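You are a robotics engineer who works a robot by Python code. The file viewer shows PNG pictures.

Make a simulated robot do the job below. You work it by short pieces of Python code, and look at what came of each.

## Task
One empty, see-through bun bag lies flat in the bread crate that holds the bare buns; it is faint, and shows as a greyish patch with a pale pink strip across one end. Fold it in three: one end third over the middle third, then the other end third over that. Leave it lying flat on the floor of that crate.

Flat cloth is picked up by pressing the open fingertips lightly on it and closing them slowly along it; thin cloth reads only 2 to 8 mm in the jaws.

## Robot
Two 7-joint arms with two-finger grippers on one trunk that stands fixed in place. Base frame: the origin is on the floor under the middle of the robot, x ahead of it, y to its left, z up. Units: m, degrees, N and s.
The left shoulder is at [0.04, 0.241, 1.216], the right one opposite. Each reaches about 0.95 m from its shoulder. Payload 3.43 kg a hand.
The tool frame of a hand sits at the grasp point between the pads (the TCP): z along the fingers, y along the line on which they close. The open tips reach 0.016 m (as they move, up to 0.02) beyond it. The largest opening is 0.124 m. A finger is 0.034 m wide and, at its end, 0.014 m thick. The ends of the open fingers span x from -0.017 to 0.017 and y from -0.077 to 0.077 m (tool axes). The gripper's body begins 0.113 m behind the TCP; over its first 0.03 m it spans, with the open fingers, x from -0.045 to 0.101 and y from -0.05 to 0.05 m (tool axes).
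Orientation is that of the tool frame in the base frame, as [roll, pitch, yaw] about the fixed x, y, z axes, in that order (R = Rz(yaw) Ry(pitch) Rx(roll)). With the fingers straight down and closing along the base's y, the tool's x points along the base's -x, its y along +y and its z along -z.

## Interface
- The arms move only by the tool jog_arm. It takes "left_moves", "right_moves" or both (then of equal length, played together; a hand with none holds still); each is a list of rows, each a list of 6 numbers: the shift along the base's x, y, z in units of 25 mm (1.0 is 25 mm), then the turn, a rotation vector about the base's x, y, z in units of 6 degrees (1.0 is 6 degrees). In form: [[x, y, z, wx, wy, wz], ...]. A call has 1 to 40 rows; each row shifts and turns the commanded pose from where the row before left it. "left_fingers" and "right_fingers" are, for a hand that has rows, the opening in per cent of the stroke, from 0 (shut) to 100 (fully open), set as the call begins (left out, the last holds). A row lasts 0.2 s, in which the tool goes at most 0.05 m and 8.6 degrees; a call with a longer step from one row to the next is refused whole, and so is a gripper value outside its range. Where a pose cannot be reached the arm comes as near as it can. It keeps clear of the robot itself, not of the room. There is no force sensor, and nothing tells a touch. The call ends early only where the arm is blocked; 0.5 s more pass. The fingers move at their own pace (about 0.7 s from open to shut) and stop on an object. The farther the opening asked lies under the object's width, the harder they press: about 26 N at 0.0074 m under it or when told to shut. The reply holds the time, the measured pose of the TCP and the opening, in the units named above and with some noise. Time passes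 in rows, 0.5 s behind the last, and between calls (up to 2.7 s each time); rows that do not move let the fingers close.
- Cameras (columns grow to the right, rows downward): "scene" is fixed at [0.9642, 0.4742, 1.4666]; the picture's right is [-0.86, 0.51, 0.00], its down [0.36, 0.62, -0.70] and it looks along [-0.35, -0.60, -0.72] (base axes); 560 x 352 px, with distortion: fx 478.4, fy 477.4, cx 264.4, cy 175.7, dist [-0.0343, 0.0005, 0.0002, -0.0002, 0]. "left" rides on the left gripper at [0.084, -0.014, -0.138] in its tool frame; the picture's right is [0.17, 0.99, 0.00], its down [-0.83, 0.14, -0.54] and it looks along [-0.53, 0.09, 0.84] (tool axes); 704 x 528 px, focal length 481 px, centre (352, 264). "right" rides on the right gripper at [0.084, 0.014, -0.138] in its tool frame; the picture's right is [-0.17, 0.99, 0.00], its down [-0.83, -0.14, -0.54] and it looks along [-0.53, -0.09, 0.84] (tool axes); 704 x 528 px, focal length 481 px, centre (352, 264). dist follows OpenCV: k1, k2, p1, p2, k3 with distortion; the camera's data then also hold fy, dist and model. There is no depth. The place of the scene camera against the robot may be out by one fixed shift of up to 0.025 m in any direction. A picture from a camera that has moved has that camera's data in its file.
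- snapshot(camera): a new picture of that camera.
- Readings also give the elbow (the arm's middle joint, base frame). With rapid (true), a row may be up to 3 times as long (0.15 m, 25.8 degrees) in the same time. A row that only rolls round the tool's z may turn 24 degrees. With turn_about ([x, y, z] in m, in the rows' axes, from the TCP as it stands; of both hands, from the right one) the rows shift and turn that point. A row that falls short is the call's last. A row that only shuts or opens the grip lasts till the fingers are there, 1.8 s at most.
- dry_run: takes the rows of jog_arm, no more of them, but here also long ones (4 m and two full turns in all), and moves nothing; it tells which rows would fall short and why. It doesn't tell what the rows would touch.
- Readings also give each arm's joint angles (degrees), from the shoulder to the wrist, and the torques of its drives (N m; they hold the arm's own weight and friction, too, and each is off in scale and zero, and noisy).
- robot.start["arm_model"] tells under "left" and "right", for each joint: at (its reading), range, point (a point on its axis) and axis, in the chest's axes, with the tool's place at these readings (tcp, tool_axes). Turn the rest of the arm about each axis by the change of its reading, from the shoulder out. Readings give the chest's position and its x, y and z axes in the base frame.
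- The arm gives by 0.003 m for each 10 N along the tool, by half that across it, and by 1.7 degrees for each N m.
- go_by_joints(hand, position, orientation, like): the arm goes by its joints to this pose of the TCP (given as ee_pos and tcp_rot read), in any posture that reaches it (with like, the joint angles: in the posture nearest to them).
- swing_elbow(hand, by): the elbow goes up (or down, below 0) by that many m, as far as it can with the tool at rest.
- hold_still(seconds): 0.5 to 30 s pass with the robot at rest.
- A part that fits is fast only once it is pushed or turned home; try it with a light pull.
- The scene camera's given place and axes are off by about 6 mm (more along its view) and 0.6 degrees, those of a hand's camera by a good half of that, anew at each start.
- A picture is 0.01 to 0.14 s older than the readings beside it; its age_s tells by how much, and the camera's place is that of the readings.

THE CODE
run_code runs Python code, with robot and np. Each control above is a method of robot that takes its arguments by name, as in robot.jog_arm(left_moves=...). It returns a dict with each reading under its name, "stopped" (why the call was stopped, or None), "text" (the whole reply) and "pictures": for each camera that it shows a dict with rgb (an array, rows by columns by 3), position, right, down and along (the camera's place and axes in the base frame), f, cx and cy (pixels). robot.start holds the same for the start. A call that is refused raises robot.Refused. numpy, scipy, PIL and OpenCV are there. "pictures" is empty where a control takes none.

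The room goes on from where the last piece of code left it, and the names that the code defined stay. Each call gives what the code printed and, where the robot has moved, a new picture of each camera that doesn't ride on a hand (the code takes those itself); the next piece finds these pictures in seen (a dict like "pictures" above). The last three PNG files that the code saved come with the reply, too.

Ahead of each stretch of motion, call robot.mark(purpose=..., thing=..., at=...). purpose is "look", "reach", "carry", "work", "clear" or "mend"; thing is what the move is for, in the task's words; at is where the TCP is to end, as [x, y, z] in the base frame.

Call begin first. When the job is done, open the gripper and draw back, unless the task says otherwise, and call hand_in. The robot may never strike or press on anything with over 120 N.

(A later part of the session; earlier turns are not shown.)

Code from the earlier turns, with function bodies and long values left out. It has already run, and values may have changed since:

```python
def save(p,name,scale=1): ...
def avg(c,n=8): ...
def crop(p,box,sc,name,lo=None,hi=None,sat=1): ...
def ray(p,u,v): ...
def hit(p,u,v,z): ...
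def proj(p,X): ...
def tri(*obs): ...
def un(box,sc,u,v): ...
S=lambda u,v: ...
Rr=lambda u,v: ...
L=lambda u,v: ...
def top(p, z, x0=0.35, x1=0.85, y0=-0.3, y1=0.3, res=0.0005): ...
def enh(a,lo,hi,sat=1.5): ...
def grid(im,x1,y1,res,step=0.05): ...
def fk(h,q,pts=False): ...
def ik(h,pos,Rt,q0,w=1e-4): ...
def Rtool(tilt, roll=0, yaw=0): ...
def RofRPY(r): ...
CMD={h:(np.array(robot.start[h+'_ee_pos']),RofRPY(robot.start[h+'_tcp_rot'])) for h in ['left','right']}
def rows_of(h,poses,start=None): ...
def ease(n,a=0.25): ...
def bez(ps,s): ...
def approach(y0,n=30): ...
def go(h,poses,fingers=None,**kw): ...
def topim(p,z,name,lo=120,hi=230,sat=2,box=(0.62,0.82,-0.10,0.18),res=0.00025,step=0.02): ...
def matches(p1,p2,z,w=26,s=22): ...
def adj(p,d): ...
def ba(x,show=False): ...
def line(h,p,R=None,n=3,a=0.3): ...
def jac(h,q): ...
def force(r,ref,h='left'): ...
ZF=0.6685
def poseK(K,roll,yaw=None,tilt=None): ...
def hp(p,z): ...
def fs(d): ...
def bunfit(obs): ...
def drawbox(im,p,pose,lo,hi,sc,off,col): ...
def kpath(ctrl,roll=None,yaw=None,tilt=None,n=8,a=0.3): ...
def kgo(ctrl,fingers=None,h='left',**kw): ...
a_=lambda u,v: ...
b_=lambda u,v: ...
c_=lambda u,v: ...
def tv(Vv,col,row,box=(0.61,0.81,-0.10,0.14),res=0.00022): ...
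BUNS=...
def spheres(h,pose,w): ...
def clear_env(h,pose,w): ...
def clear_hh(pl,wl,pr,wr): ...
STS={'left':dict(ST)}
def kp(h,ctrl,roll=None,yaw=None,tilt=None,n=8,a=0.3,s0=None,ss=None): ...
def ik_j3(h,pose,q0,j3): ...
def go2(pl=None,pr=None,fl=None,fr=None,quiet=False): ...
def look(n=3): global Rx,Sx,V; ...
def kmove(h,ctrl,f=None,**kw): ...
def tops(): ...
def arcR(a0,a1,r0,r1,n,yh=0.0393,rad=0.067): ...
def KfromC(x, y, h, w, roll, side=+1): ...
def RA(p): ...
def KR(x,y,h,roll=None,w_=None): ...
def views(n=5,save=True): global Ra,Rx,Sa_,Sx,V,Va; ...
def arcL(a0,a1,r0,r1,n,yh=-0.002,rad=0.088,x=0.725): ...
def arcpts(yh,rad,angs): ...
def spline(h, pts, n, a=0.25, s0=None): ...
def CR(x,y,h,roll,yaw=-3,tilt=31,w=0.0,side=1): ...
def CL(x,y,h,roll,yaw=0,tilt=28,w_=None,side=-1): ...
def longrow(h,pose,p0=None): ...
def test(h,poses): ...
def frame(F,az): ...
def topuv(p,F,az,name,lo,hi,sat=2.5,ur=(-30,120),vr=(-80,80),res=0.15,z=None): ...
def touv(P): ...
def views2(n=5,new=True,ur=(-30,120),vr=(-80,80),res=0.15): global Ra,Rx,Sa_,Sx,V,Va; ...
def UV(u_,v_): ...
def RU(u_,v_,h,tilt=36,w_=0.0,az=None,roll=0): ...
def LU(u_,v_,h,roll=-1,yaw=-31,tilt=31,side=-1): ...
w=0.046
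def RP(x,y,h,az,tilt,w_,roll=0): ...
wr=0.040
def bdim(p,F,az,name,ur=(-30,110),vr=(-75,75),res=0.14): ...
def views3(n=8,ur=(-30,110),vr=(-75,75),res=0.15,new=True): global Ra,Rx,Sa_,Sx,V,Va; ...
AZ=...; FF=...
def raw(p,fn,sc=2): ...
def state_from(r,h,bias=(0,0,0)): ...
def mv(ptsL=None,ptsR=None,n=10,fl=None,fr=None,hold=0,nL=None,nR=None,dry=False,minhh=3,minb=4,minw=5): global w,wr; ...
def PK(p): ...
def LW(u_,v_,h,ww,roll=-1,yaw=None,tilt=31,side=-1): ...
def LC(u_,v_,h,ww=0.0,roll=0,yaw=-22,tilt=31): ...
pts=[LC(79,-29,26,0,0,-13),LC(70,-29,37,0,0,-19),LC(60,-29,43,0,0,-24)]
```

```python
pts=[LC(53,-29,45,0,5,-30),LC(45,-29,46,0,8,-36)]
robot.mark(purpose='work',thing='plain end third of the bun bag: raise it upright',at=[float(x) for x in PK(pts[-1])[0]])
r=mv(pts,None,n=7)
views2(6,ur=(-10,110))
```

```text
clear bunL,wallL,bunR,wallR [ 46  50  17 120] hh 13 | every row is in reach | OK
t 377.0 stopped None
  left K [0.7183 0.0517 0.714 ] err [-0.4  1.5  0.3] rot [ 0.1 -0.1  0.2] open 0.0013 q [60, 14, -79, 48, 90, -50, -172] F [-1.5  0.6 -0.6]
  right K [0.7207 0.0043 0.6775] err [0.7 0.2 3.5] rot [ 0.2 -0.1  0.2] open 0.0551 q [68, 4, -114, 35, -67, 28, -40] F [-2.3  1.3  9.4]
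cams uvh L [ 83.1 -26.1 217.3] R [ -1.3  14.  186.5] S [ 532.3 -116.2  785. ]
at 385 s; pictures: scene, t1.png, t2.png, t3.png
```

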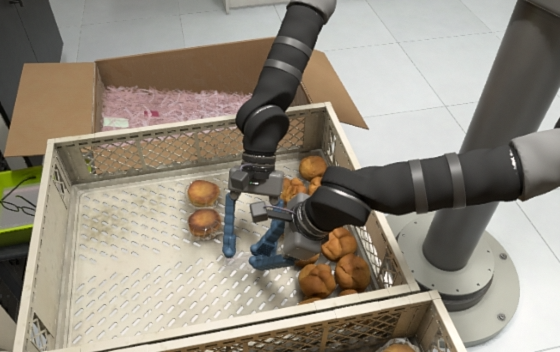

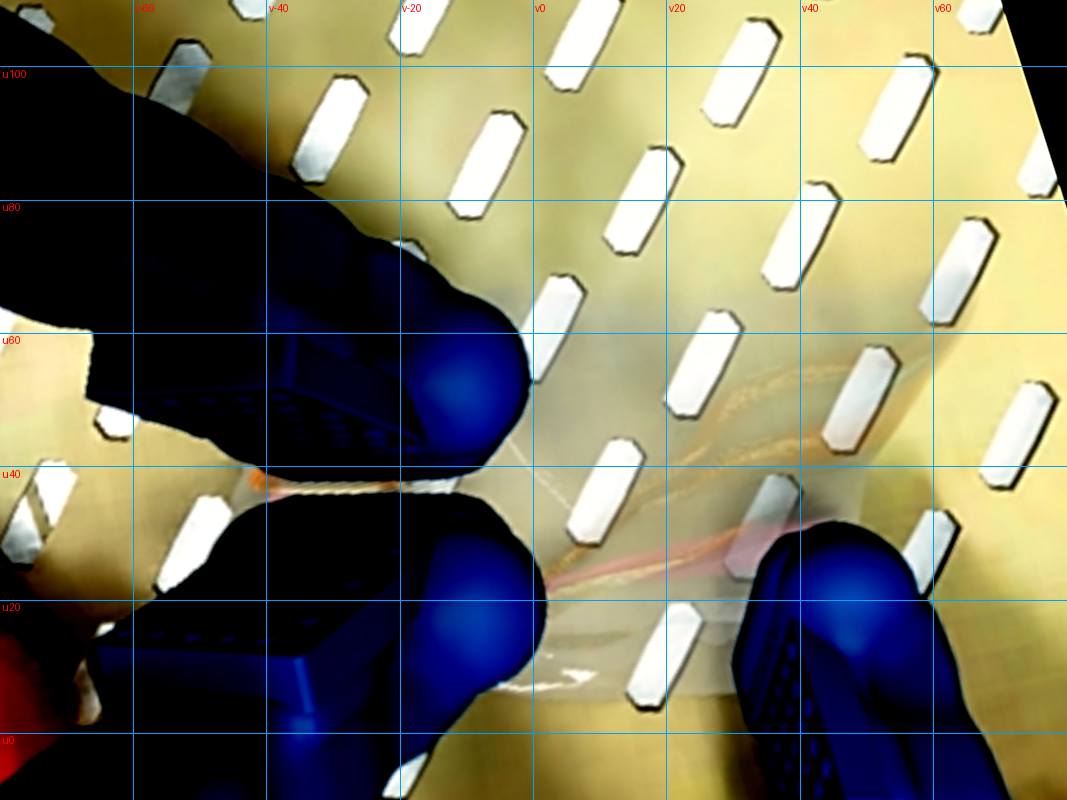

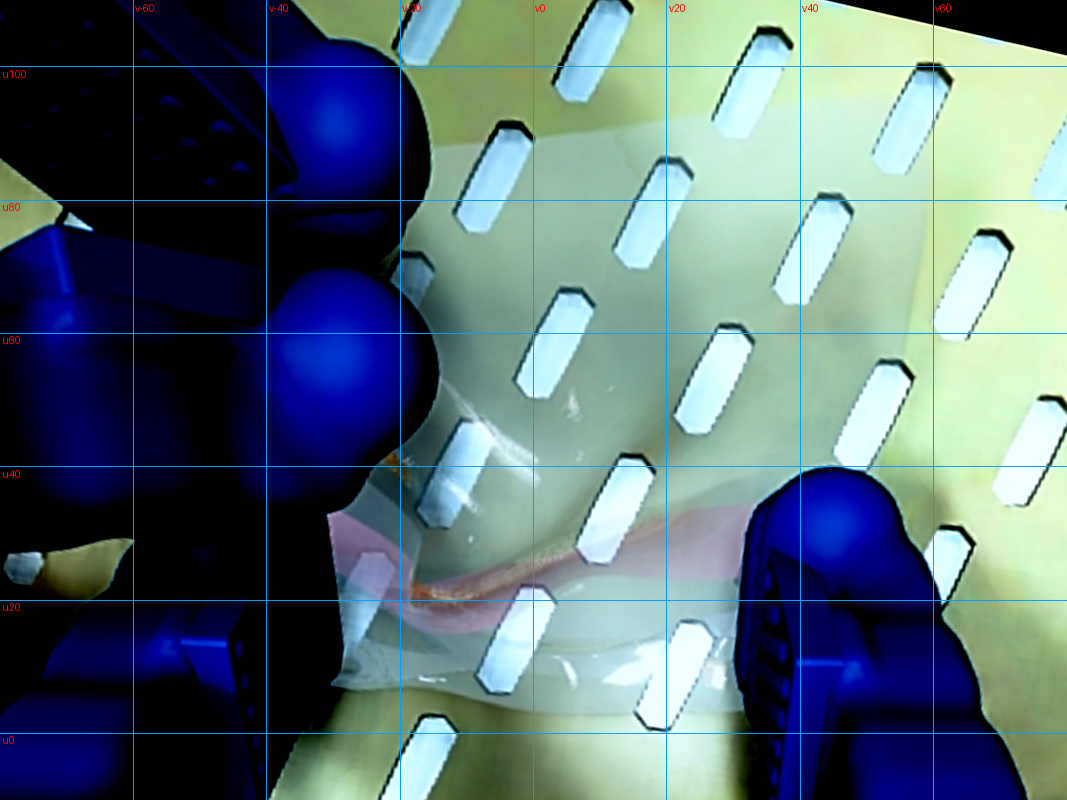

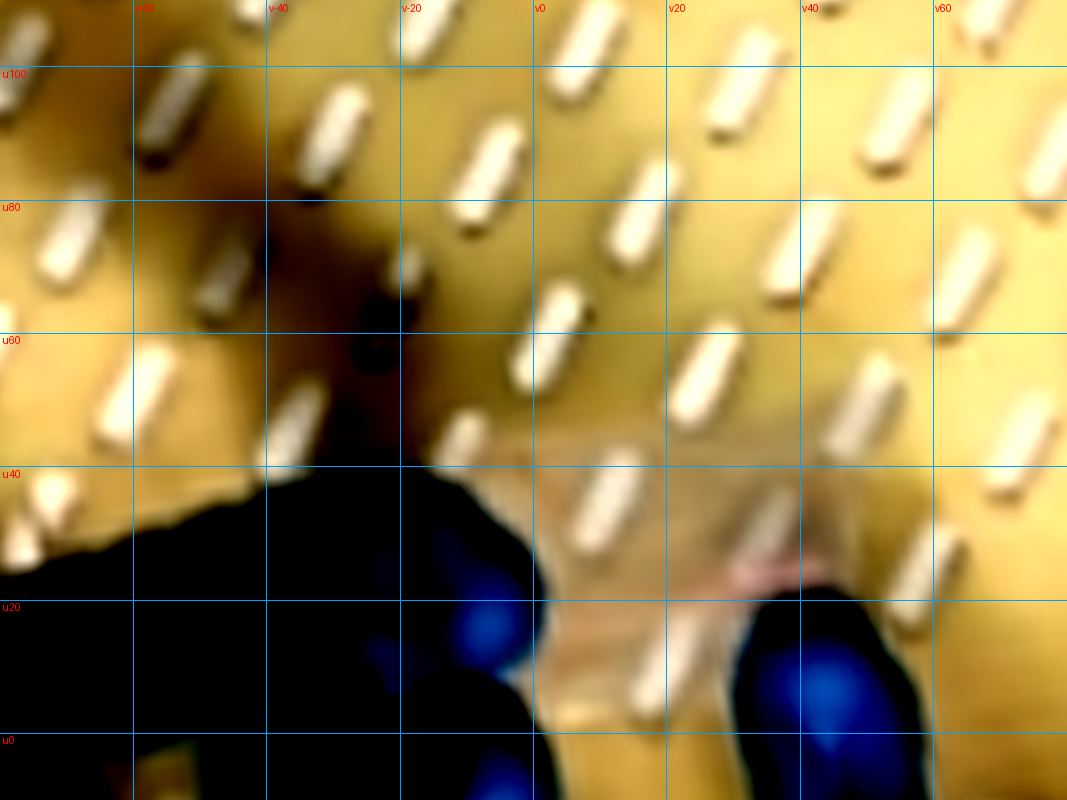

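```python
yw=-28
robot.mark(purpose='reach',thing='plain end third of the bun bag (straddle it at its middle)',at=[float(x) for x in PK(LW(22,3,56,0.052,roll=-2))[0]])
r=mv([LC(60,-29,44,0,4,-26)],None,n=4)
if r:
    r=mv([LC(66,-28,54,0.03,2,-26),LC(62,-18,64,0.052,0,-27),LW(24,3,58,0.052,roll=-2)],None,n=8,fl=42)
views2(6,ur=(-10,110))
```

```text
clear bunL,wallL,bunR,wallR [ 47  51  17 120] hh 15 | every row is in reach | OK
t 387.0 stopped None
  left K [0.7276 0.0629 0.7135] err [-0.5  1.2  1.9] rot [-0.1 -0.2  0.2] open 0.0013 q [62, 15, -84, 52, 76, -48, -150] F [-2.9  1.   1.6]
  right K [0.7207 0.0045 0.6775] err [0.7 0.4 3.5] rot [ 0.2 -0.1  0.2] open 0.0551 q [68, 4, -114, 35, -67, 28, -40] F [-2.1  1.8  9.6]
clear bunL,wallL,bunR,wallR [ 52  56  17 120] hh 14 | every row is in reach | OK
t 389.6 stopped None
  left K [0.7464 0.0455 0.7306] err [0.3 2.3 1. ] rot [-0.2 -0.4  0.3] open 0.0523 q [64, 10, -85, 48, 72, -51, -149] F [-2.9  1.3  0.9]
  right K [0.7207 0.0046 0.6775] err [0.7 0.5 3.5] rot [ 0.2 -0.1  0.2] open 0.0551 q [68, 4, -114, 35, -67, 28, -40] F [-1.3  2.4  8.4]
cams uvh L [ 65.8  -0.8 237.7] R [ -1.3  13.9 186.5] S [ 532.3 -116.2  785. ]
at 390 s; pictures: scene, t1.png, t2.png, t3.png
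```

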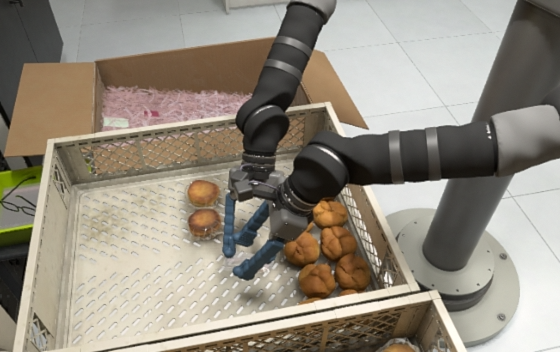

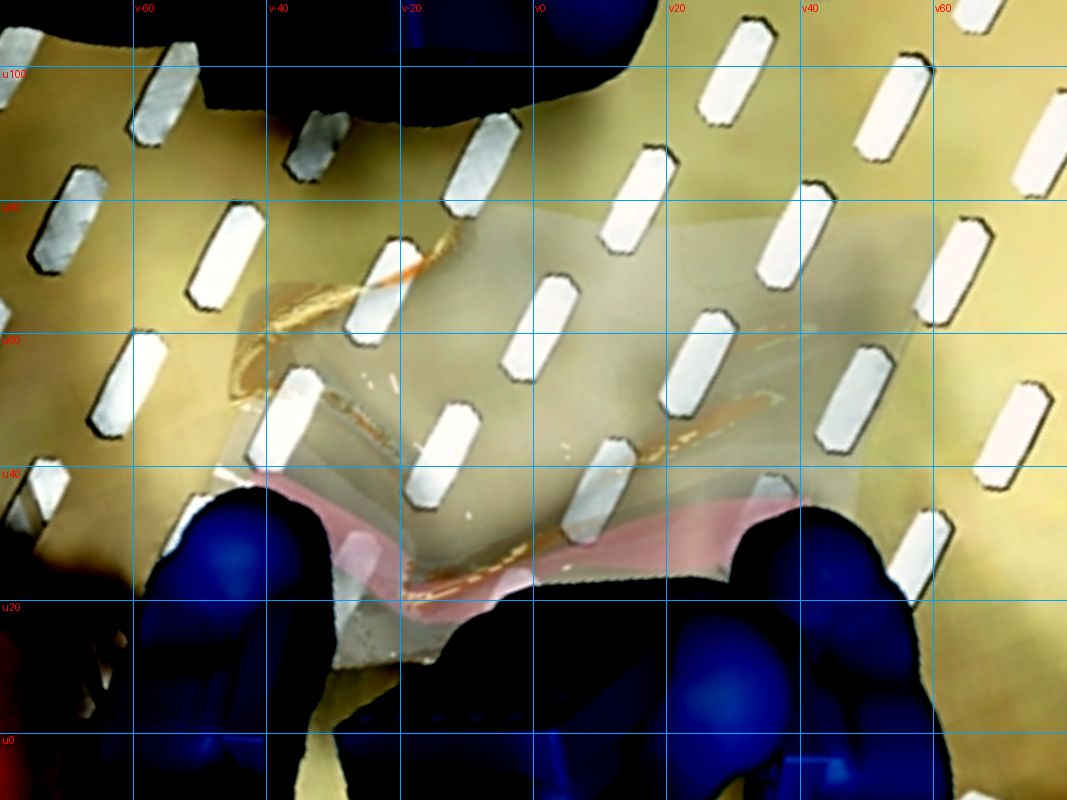

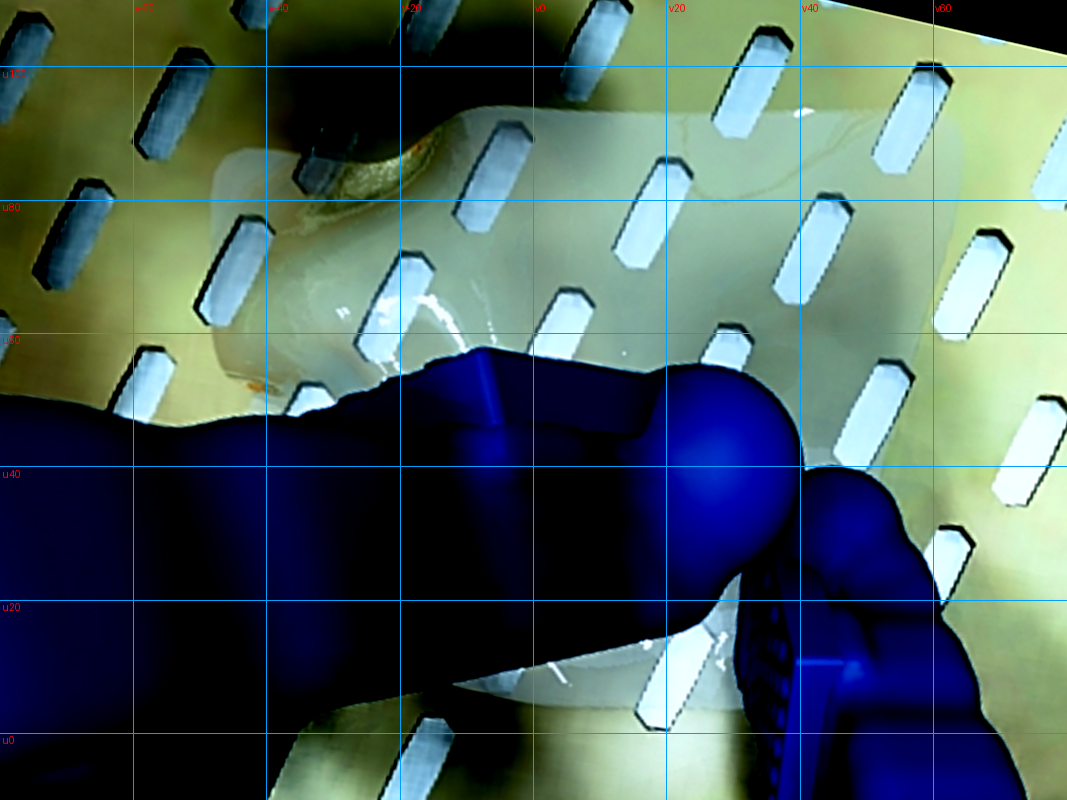

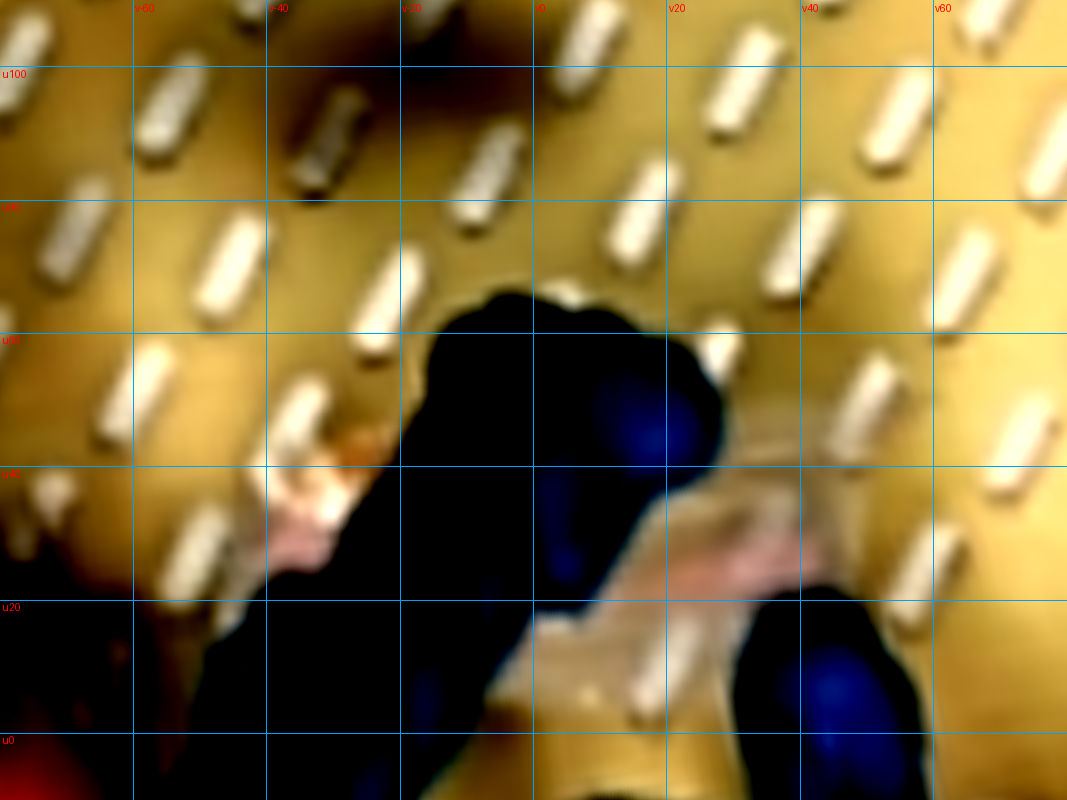

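```python
pts=[LW(21,2,40,w,roll=-2),LW(21,2,24,w,roll=-2),LW(28,2,15,w,roll=-2),LW(34,1.5,9,w,roll=-2.5),LW(35,1.5,3.5,w,roll=-2.5)]
robot.mark(purpose='work',thing='middle third of the bun bag: hold it flat at the second fold line',at=[float(x) for x in PK(pts[-1])[0]])
r=mv(pts,None,n=13,hold=1)
views2(6,ur=(-10,110))
```

```text
clear bunL,wallL,bunR,wallR [ 47  68  17 120] hh 7 | every row is in reach | OK
t 392.7 stopped None
  left K [0.7521 0.0532 0.6794] err [0.3 0.6 4. ] rot [-0.4 -0.2  0.2] open 0.0523 q [60, 4, -83, 32, 75, -43, -163] F [-6.8  2.3  9.1]
  right K [0.7208 0.0044 0.6775] err [0.8 0.3 3.5] rot [ 0.2 -0.1  0.2] open 0.0551 q [68, 4, -114, 35, -67, 28, -40] F [-1.3  1.9  8.5]
cams uvh L [ 76.2  -0.7 185.6] R [ -1.3  14.  186.5] S [ 532.3 -116.2  785. ]
at 393 s; pictures: scene, t1.png, t2.png, t3.png
```

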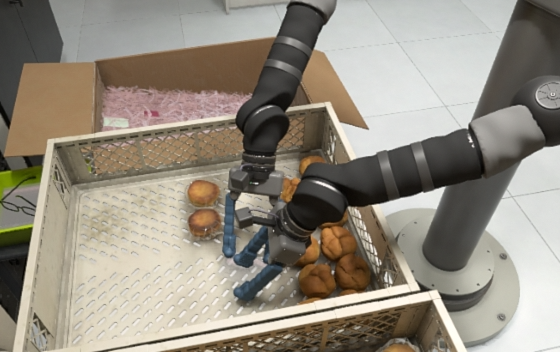

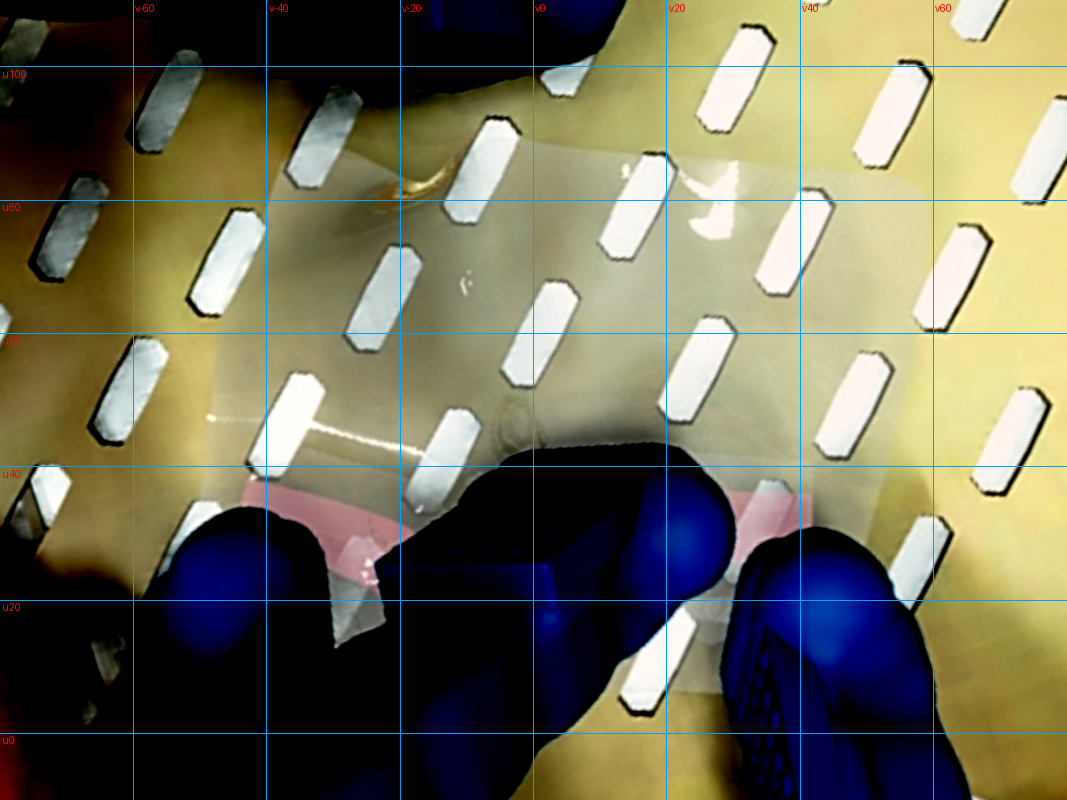

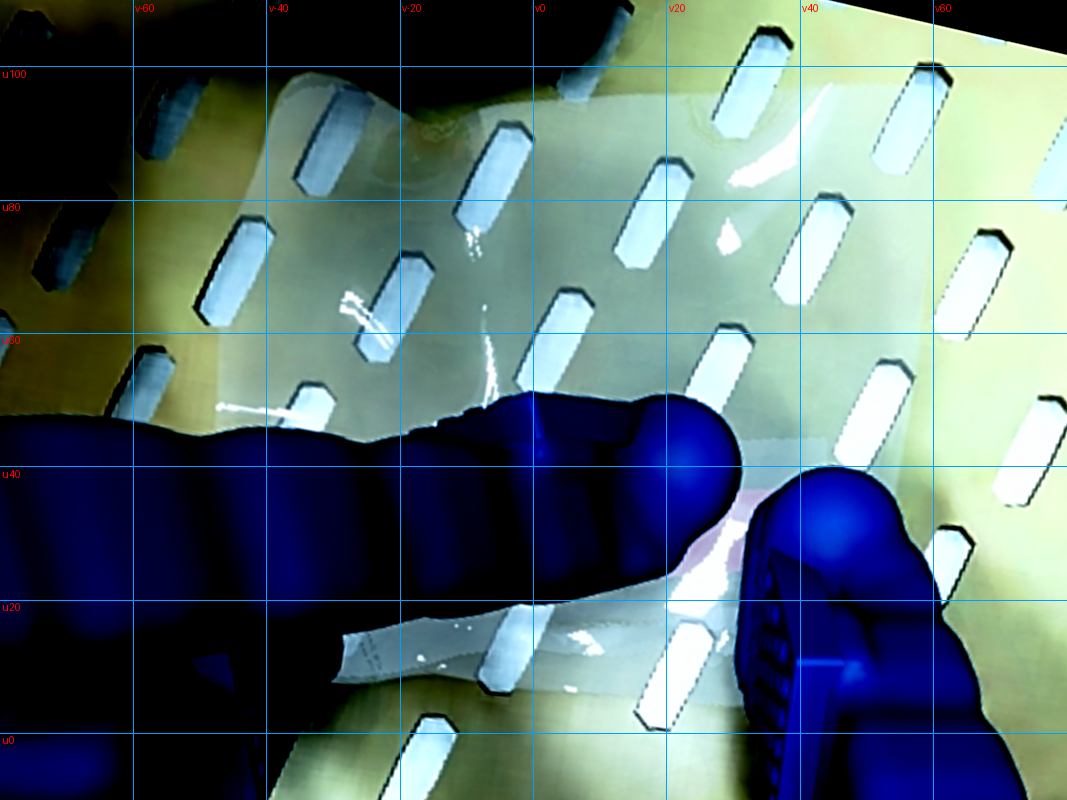

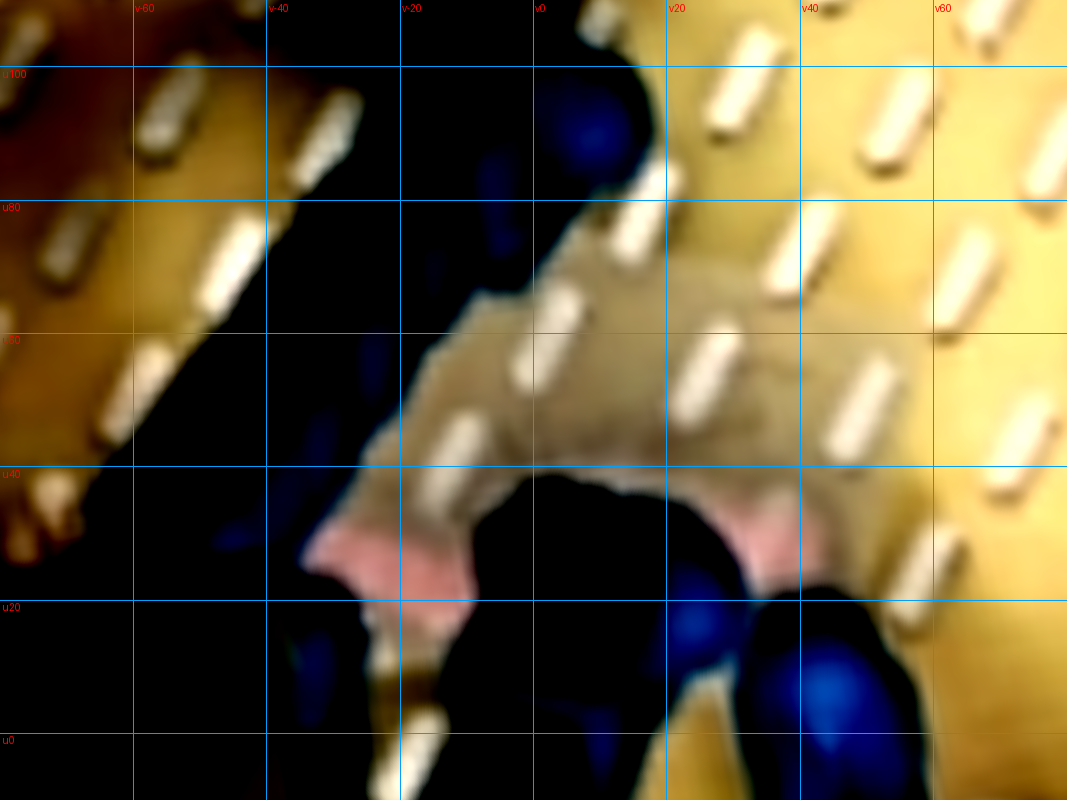

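```python
print(touv(STS['left']['K']))
for rl in (10,14,18):
  for yw_ in (-30,-26,-22):
    ps=[PK(LW(98,-8,8.5,0.046,roll=rl,yaw=yw_,side=1)),PK(LW(85,-8,12,0.036,roll=rl,yaw=yw_,side=1))]
    print(rl,yw_,[(clear_hh(p,ww,CMD['right'],wr),)+clear_env('left',p,ww)[:2] for p,ww in zip(ps,(0.046,0.036))],test('left',ps)['text'][:110])
```

```text
[67.9 -4.9  7. ]
10 -30 [(15, 59, 39), (15, 56, 46)] left hand would fall short: row 1, 2 (row 1: joint 7 at its end (1 is at the shoulder); short by 0.005 m and 8
10 -26 [(14, 62, 44), (14, 59, 51)] left hand would fall short: row 1, 2 (row 1: joint 7 at its end (1 is at the shoulder); short by 0.004 m and 6
10 -22 [(14, 63, 48), (13, 62, 55)] every row is in reach
14 -30 [(18, 61, 30), (18, 59, 37)] left hand would fall short: row 1, 2 (row 1: joint 7 at its end (1 is at the shoulder); short by 0.008 m and 1
14 -26 [(17, 61, 34), (17, 61, 42)] left hand would fall short: row 1, 2 (row 1: joint 7 at its end (1 is at the shoulder); short by 0.007 m and 9
14 -22 [(16, 61, 38), (16, 64, 46)] left hand would fall short: row 1 (row 1: joint 7 at its end (1 is at the shoulder); short by 0.005 m and 6.0 
18 -30 [(22, 59, 21), (21, 61, 29)] left hand would fall short: row 1, 2 (row 1: joint 7 at its end (1 is at the shoulder); short by 0.01 m and 15
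18 -26 [(21, 59, 25), (20, 62, 32)] left hand would fall short: row 1, 2 (row 1: joint 7 at its end (1 is at the shoulder); short by 0.009 m and 1
18 -22 [(19, 58, 29), (19, 61, 36)] left hand would fall short: row 1, 2 (row 1: joint 7 at its end (1 is at the shoulder); short by 0.009 m and 1
at 393 s; pictures: scene
```

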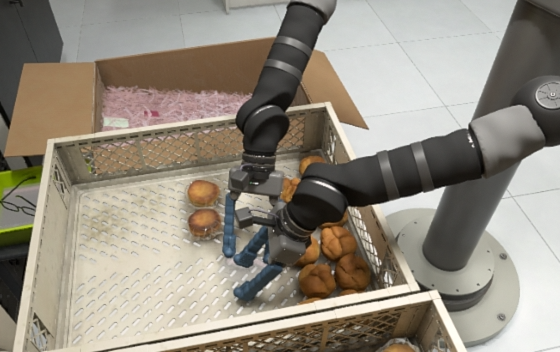

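```python
pts=[LW(35,1.5,12,w,roll=2,yaw=-27),LW(97,-9,8.5,w,roll=10,yaw=-22,side=1)]
robot.mark(purpose='work',thing='plain end third of the bun bag: get under its edge',at=[float(x) for x in PK(pts[-1])[0]])
r=mv(pts,None,n=6)
views2(6,ur=(-10,110))
```

```text
clear bunL,wallL,bunR,wallR [ 48  51  17 120] hh 8 | every row is in reach | OK
t 394.3 stopped None
  left K [0.7545 0.0498 0.6877] err [-0.   2.4  2.9] rot [0.2 0.  0.1] open 0.0523 q [60, 2, -74, 24, 88, -44, -173] F [-2.8  0.7  0.9]
  right K [0.7208 0.0045 0.6775] err [0.8 0.4 3.5] rot [ 0.2 -0.1  0.2] open 0.0551 q [68, 4, -114, 35, -67, 28, -40] F [-2.2  1.7  9.7]
cams uvh L [109.5  -7.6 188.1] R [ -1.3  13.9 186.5] S [ 532.3 -116.2  785. ]
at 394 s; pictures: scene, t1.png, t2.png, t3.png
```

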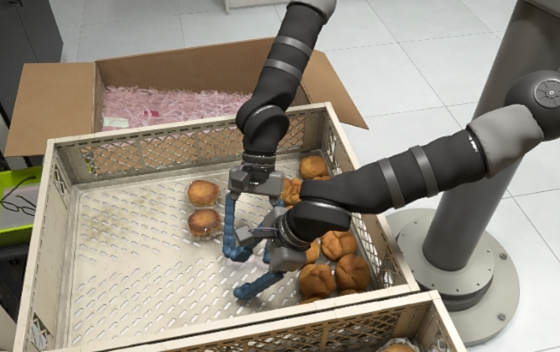

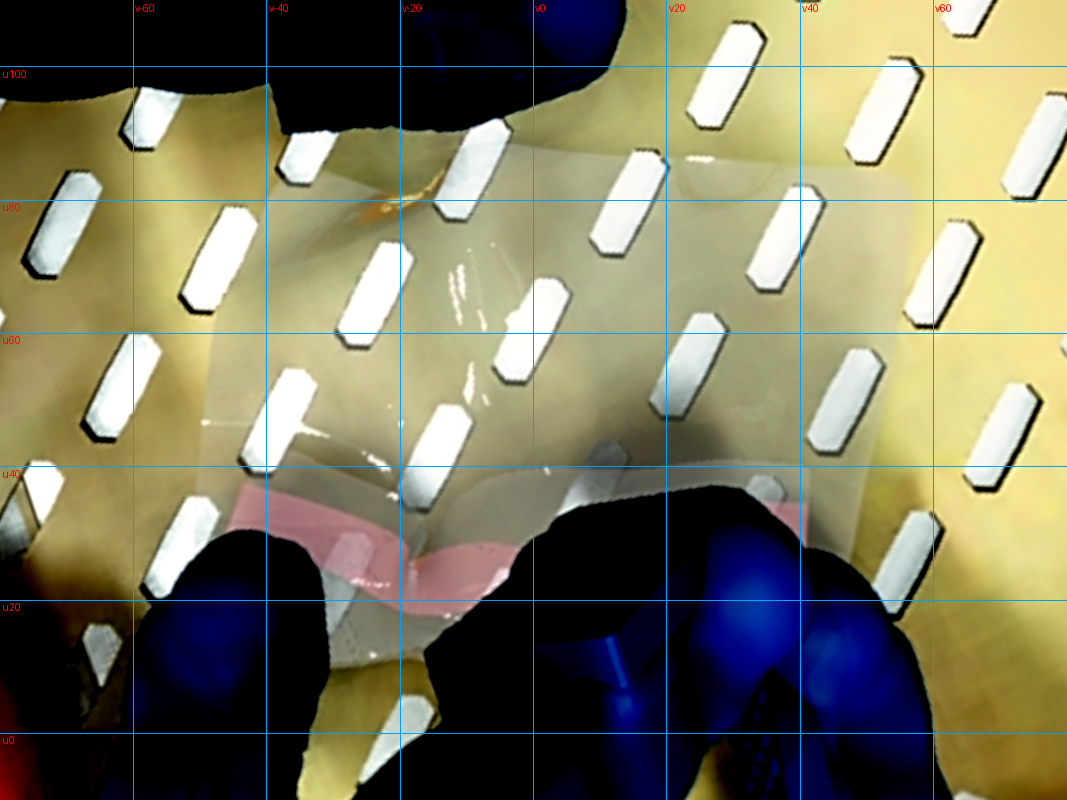

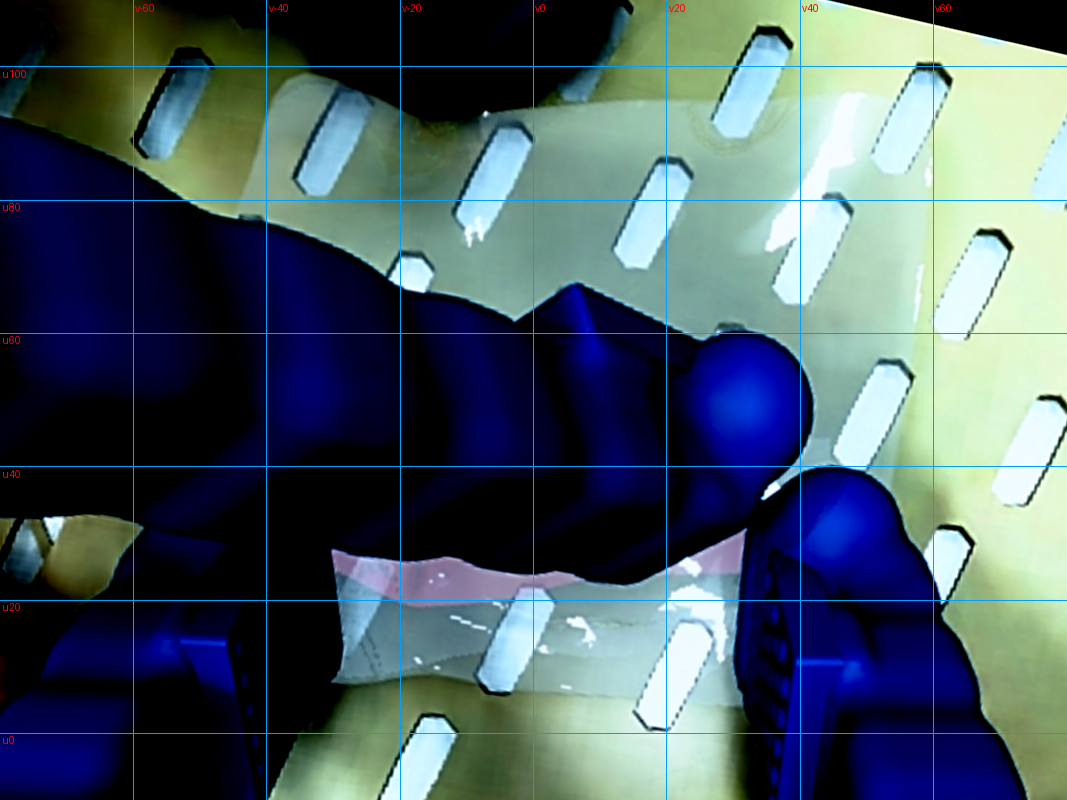

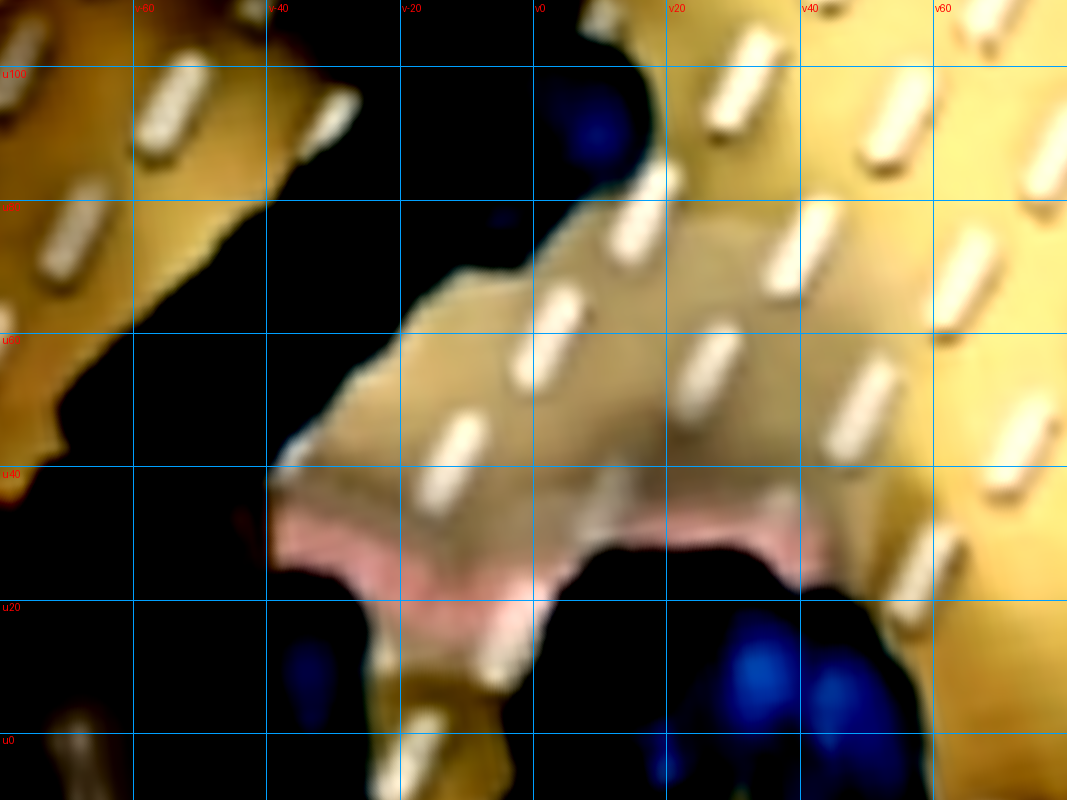

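```python
for rl in (-3,-8,-14):
  for yw_ in (-46,-42,-38,-34):
    wl=(0.052,0.036,0.02,0.0)
    ps=[PK(LW(35,1.5,5,ww,roll=rl,yaw=yw_)) for ww in wl]
    print(rl,yw_,[(clear_hh(p,ww,CMD['right'],wr),)+clear_env('left',p,ww)[:2] for p,ww in zip(ps,wl)],test('left',ps)['text'][:110])
```

```text
-3 -46 [(6, 49, 52), (6, 47, 59), (6, 45, 66), (1, 42, 75)] left hand would fall short: row 1, 2, 3, 4 (row 1: joint 7 at its end (1 is at the shoulder); short by 0.01 m 
-3 -42 [(6, 48, 55), (6, 47, 63), (6, 45, 70), (1, 42, 76)] left hand would fall short: row 1, 2, 3, 4 (row 1: joint 7 at its end (1 is at the shoulder); short by 0.008 m
-3 -38 [(7, 48, 59), (7, 47, 66), (5, 45, 74), (1, 43, 73)] left hand would fall short: row 1, 2, 3, 4 (row 1: joint 7 at its end (1 is at the shoulder); short by 0.007 m
-3 -34 [(7, 48, 63), (7, 47, 70), (4, 46, 75), (1, 44, 72)] left hand would fall short: row 1 (row 1: joint 7 at its end (1 is at the shoulder); short by 0.004 m and 9.0 
-8 -46 [(6, 46, 63), (3, 45, 70), (-5, 42, 76), (-14, 39, 70)] left hand would fall short: row 1, 2, 3, 4 (row 1: joint 7 at its end (1 is at the shoulder); short by 0.008 m
-8 -42 [(6, 46, 66), (4, 45, 74), (-4, 42, 73), (-14, 40, 69)] left hand would fall short: row 1, 2, 3, 4 (row 1: joint 7 at its end (1 is at the shoulder); short by 0.006 m
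-8 -38 [(6, 46, 70), (4, 45, 75), (-4, 43, 72), (-14, 41, 67)] left hand would fall short: row 1 (row 1: joint 7 at its end (1 is at the shoulder); short by 0.002 m and 3.0 
-8 -34 [(7, 47, 74), (4, 45, 73), (-4, 44, 70), (-14, 42, 67)] every row is in reach
-14 -46 [(-7, 43, 74), (-15, 41, 70), (-22, 39, 65), (-30, 36, 60)] left hand would fall short: row 1, 2 (row 1: joint 7 at its end (1 is at the shoulder); short by 0.006 m and 2
-14 -42 [(-7, 44, 72), (-15, 42, 69), (-22, 39, 64), (-30, 37, 59)] every row is in reach
-14 -38 [(-7, 44, 71), (-14, 42, 68), (-22, 41, 64), (-31, 38, 59)] every row is in reach
-14 -34 [(-6, 45, 70), (-14, 43, 67), (-22, 42, 64), (-32, 40, 60)] every row is in reach
at 394 s; pictures: scene
```

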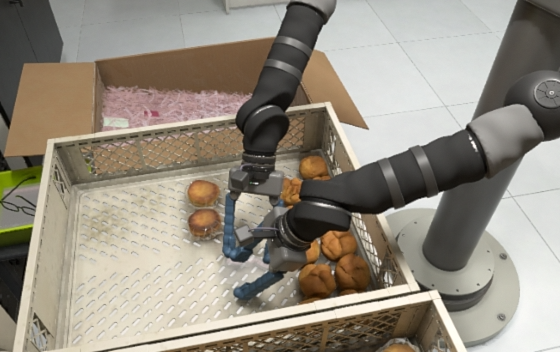

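```python
def bagpts(C,az,L=(-41,41),W=51):
    F_,u,v=frame(C,az); P=[F_+u*a/1000+v*b/1000 for a in np.linspace(*L,9) for b in (-W,W)]+[F_+u*a/1000+v*b/1000 for a in L for b in np.linspace(-W,W,9)]
    return np.array(P)
def bagclear(C,az,L=(-41,41)):
    P=bagpts(C,az,L); return round(min(np.linalg.norm(P-np.array(b[:2]),axis=1).min()-b[2] for b in BUNS)*1000)
print(BUNS); print(UV(47,2))
parkL=[LC(70,-3,45,w,8,-20,32),LC(78,-15,110,w,10,-15,34),(0.755,0.135,0.85,14,-12,36)]
mv(parkL,None,n=12,dry=True)
PL=PK(parkL[-1])
import itertools
for K in [(0.715,0.02),(0.725,0.0),(0.73,0.02)]:
    for az in (70,62,55,-20,-28,-35):
        res=[]
        for tl in (36,41,46):
            p=PK(RP(K[0],K[1],5,az,tl,0.025))
            q=ik('right',p[0],p[1],r['right_joint angles']) if False else None
            res.append((clear_env('right',p,0.025)[:2],clear_hh(PL,w,p,0.025)))
        print(K,az,res)
```

```text
[(0.645, 0.126, 0.034), (0.607, -0.01, 0.036), (0.695, 0.183, 0.035), (0.633, 0.054, 0.034), (0.765, -0.101, 0.036), (0.732, -0.177, 0.038), (0.572, -0.085, 0.034), (0.58, 0.14, 0.035), (0.57, 0.06, 0.035), (0.635, 0.2, 0.035), (0.54, 0.0, 0.035)]
[0.74395953 0.03218138]
clear bunL,wallL,bunR,wallR [ 65  10  17 120] hh 12 | every row is in reach | OK
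(0.715, 0.02) 70 [((21, 145), 68), ((21, 146), 84), ((21, 147), 99)]
(0.715, 0.02) 62 [((20, 140), 70), ((20, 134), 85), ((20, 129), 100)]
(0.715, 0.02) 55 [((19, 124), 71), ((18, 115), 85), ((18, 108), 100)]
(0.715, 0.02) -20 [((32, 33), 69), ((27, 11), 72), ((23, -11), 78)]
(0.715, 0.02) -28 [((30, 34), 61), ((26, 12), 69), ((21, -10), 73)]
(0.715, 0.02) -35 [((27, 37), 46), ((22, 15), 56), ((17, -7), 68)]
(0.725, 0.0) 70 [((33, 160), 86), ((29, 161), 101), ((24, 162), 116)]
(0.725, 0.0) 62 [((32, 156), 88), ((29, 150), 102), ((26, 144), 117)]
(0.725, 0.0) 55 [((33, 139), 88), ((30, 131), 102), ((28, 123), 117)]
(0.725, 0.0) -20 [((39, 45), 81), ((36, 23), 84), ((27, 1), 87)]
(0.725, 0.0) -28 [((40, 47), 65), ((34, 25), 79), ((25, 3), 82)]
(0.725, 0.0) -35 [((41, 50), 51), ((35, 28), 62), ((25, 7), 73)]
(0.73, 0.02) 70 [((34, 139), 66), ((35, 141), 81), ((35, 142), 96)]
(0.73, 0.02) 62 [((33, 137), 67), ((33, 138), 82), ((32, 139), 97)]
(0.73, 0.02) 55 [((32, 135), 68), ((31, 129), 82), ((30, 122), 96)]
(0.73, 0.02) -20 [((43, 44), 63), ((34, 22), 65), ((25, -1), 69)]
(0.73, 0.02) -28 [((40, 45), 52), ((34, 23), 61), ((27, 1), 63)]
(0.73, 0.02) -35 [((36, 48), 39), ((30, 27), 47), ((25, 5), 58)]
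at 394 s; pictures: scene
```

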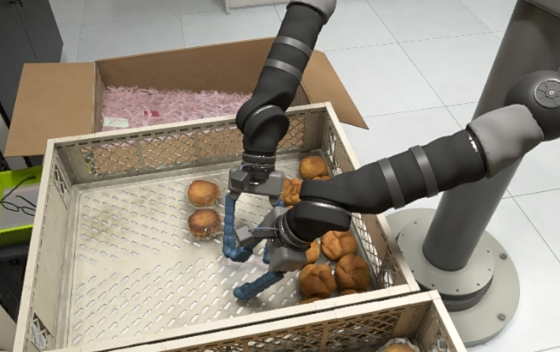

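```python
robot.mark(purpose='clear',thing='bun bag (make room for turning it)',at=[float(x) for x in PK(parkL[-1])[0]])
r=mv(parkL,None,n=11,fl=10)
def stroke(C0,C1,off,az0,az1,daz,h,tl0,tl1,ww,m=6):
    # off: pin in bag frame relative to bag centre (mm); daz: bag azimuth minus hand azimuth
    pts=[];cl=[]
    for t in np.linspace(0,1,m+1)[1:]:
        C=np.array(C0)*(1-t)+np.array(C1)*t; az=az0+(az1-az0)*t; F_,u,v=frame(C,az+daz); K=F_+u*off[0]/1000+v*off[1]/1000
        pts.append(RP(K[0],K[1],h,az,tl0+(tl1-tl0)*t,ww)); cl.append(bagclear(C,az+daz))
    print('bag clearance',cl); return pts
for azE,tl,C1 in [(-28,37,(0.742,0.015)),(-35,38,(0.742,0.012)),(-40,39,(0.742,0.008))]:
    pts=stroke(UV(47,2),C1,(-37,-1),49,azE,2,4.5,36,tl,wr); print(azE,tl,np.round(pts[-1],3)); mv(None,pts,n=20,dry=True)
```

```text
clear bunL,wallL,bunR,wallR [ 66  28  17 120] hh 12 | every row is in reach | OK
t 396.9 stopped None
  left K [0.7539 0.1358 0.8522] err [-1.1  0.7  2.2] rot [ 0.2 -0.   0.3] open 0.0124 q [68, 30, -78, 71, 79, -55, -130] F [ 1.3 -1.4 -4.2]
  right K [0.7207 0.0045 0.6775] err [0.7 0.4 3.5] rot [ 0.2 -0.1  0.2] open 0.0551 q [68, 4, -114, 35, -67, 28, -40] F [-1.2  1.8  8.3]
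bag clearance [14, 17, 26, 35, 24, 17]
-28 37 [ 7.09e-01  3.20e-02  6.75e-01  0.00e+00 -2.80e+01  3.70e+01]
clear bunL,wallL,bunR,wallR [142  28   8  22] hh 59 | right hand would fall short: row 17 (row 17: joint 2 at its end (1 is at the shoulder); short by 0.001 m and 3.0 degrees; no clear posture reaches the last pose from here) | NOT MOVED
bag clearance [14, 19, 29, 30, 19, 15]
-35 38 [ 7.12e-01  3.30e-02  6.75e-01  0.00e+00 -3.50e+01  3.80e+01]
clear bunL,wallL,bunR,wallR [142  28   8  19] hh 44 | right hand would fall short: row 16, 17, 18 (row 16: joint 2 at its end (1 is at the shoulder); short by 0.002 m and 5.0 degrees; no clear posture reaches the last pose from here) | NOT MOVED
bag clearance [14, 20, 31, 26, 14, 13]
-40 39 [ 7.13e-01  3.20e-02  6.75e-01  0.00e+00 -4.00e+01  3.90e+01]
clear bunL,wallL,bunR,wallR [142  28   8  17] hh 36 | right hand would fall short: row 15, 16, 17, 18 (row 15: joint 5 at its end (1 is at the shoulder); short by 0.003 m and 3.0 degrees; no clear posture reaches the last pose from here) | NOT MOVED
at 397 s; pictures: scene
```

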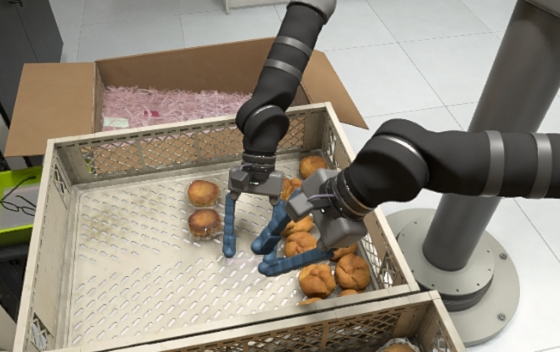

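```python
pts=stroke(UV(47,2),(0.743,0.012),(-37,-1),49,-18,2,4.5,36,37,wr)
robot.mark(purpose='work',thing='bun bag: turn it so that the plain end faces the right hand',at=[float(x) for x in PK(pts[-1])[0]])
r=mv(None,pts,n=17)
if r:
    FF0,AZ0=FF,AZ
    F_,u_,v_=frame((0.743,0.012),-16); FF=tuple(F_-u_*0.047-v_*0.002); AZ=-16
    views2(6,ur=(-20,110))
```

```text
bag clearance [14, 16, 22, 31, 27, 17]
clear bunL,wallL,bunR,wallR [142  28   9  23] hh 87 | every row is in reach | OK
t 400.5 stopped None
  left K [0.7538 0.1358 0.8523] err [-1.2  0.7  2.4] rot [ 0.3 -0.   0.2] open 0.0124 q [68, 30, -78, 71, 79, -55, -130] F [ 0.7 -1.4 -4.2]
  right K [0.7062 0.023  0.6786] err [-1.5 -0.2  3.6] rot [0.2 0.  0.2] open 0.0551 q [66, -16, -125, 26, -136, 57, 76] F [1.7 2.1 2.5]
cams uvh L [  10.8 -173.4  350.9] R [ -6.9  17.  187.6] S [ 123.2 -510.6  785. ]
at 400 s; pictures: scene, t1.png, t2.png, t3.png
```

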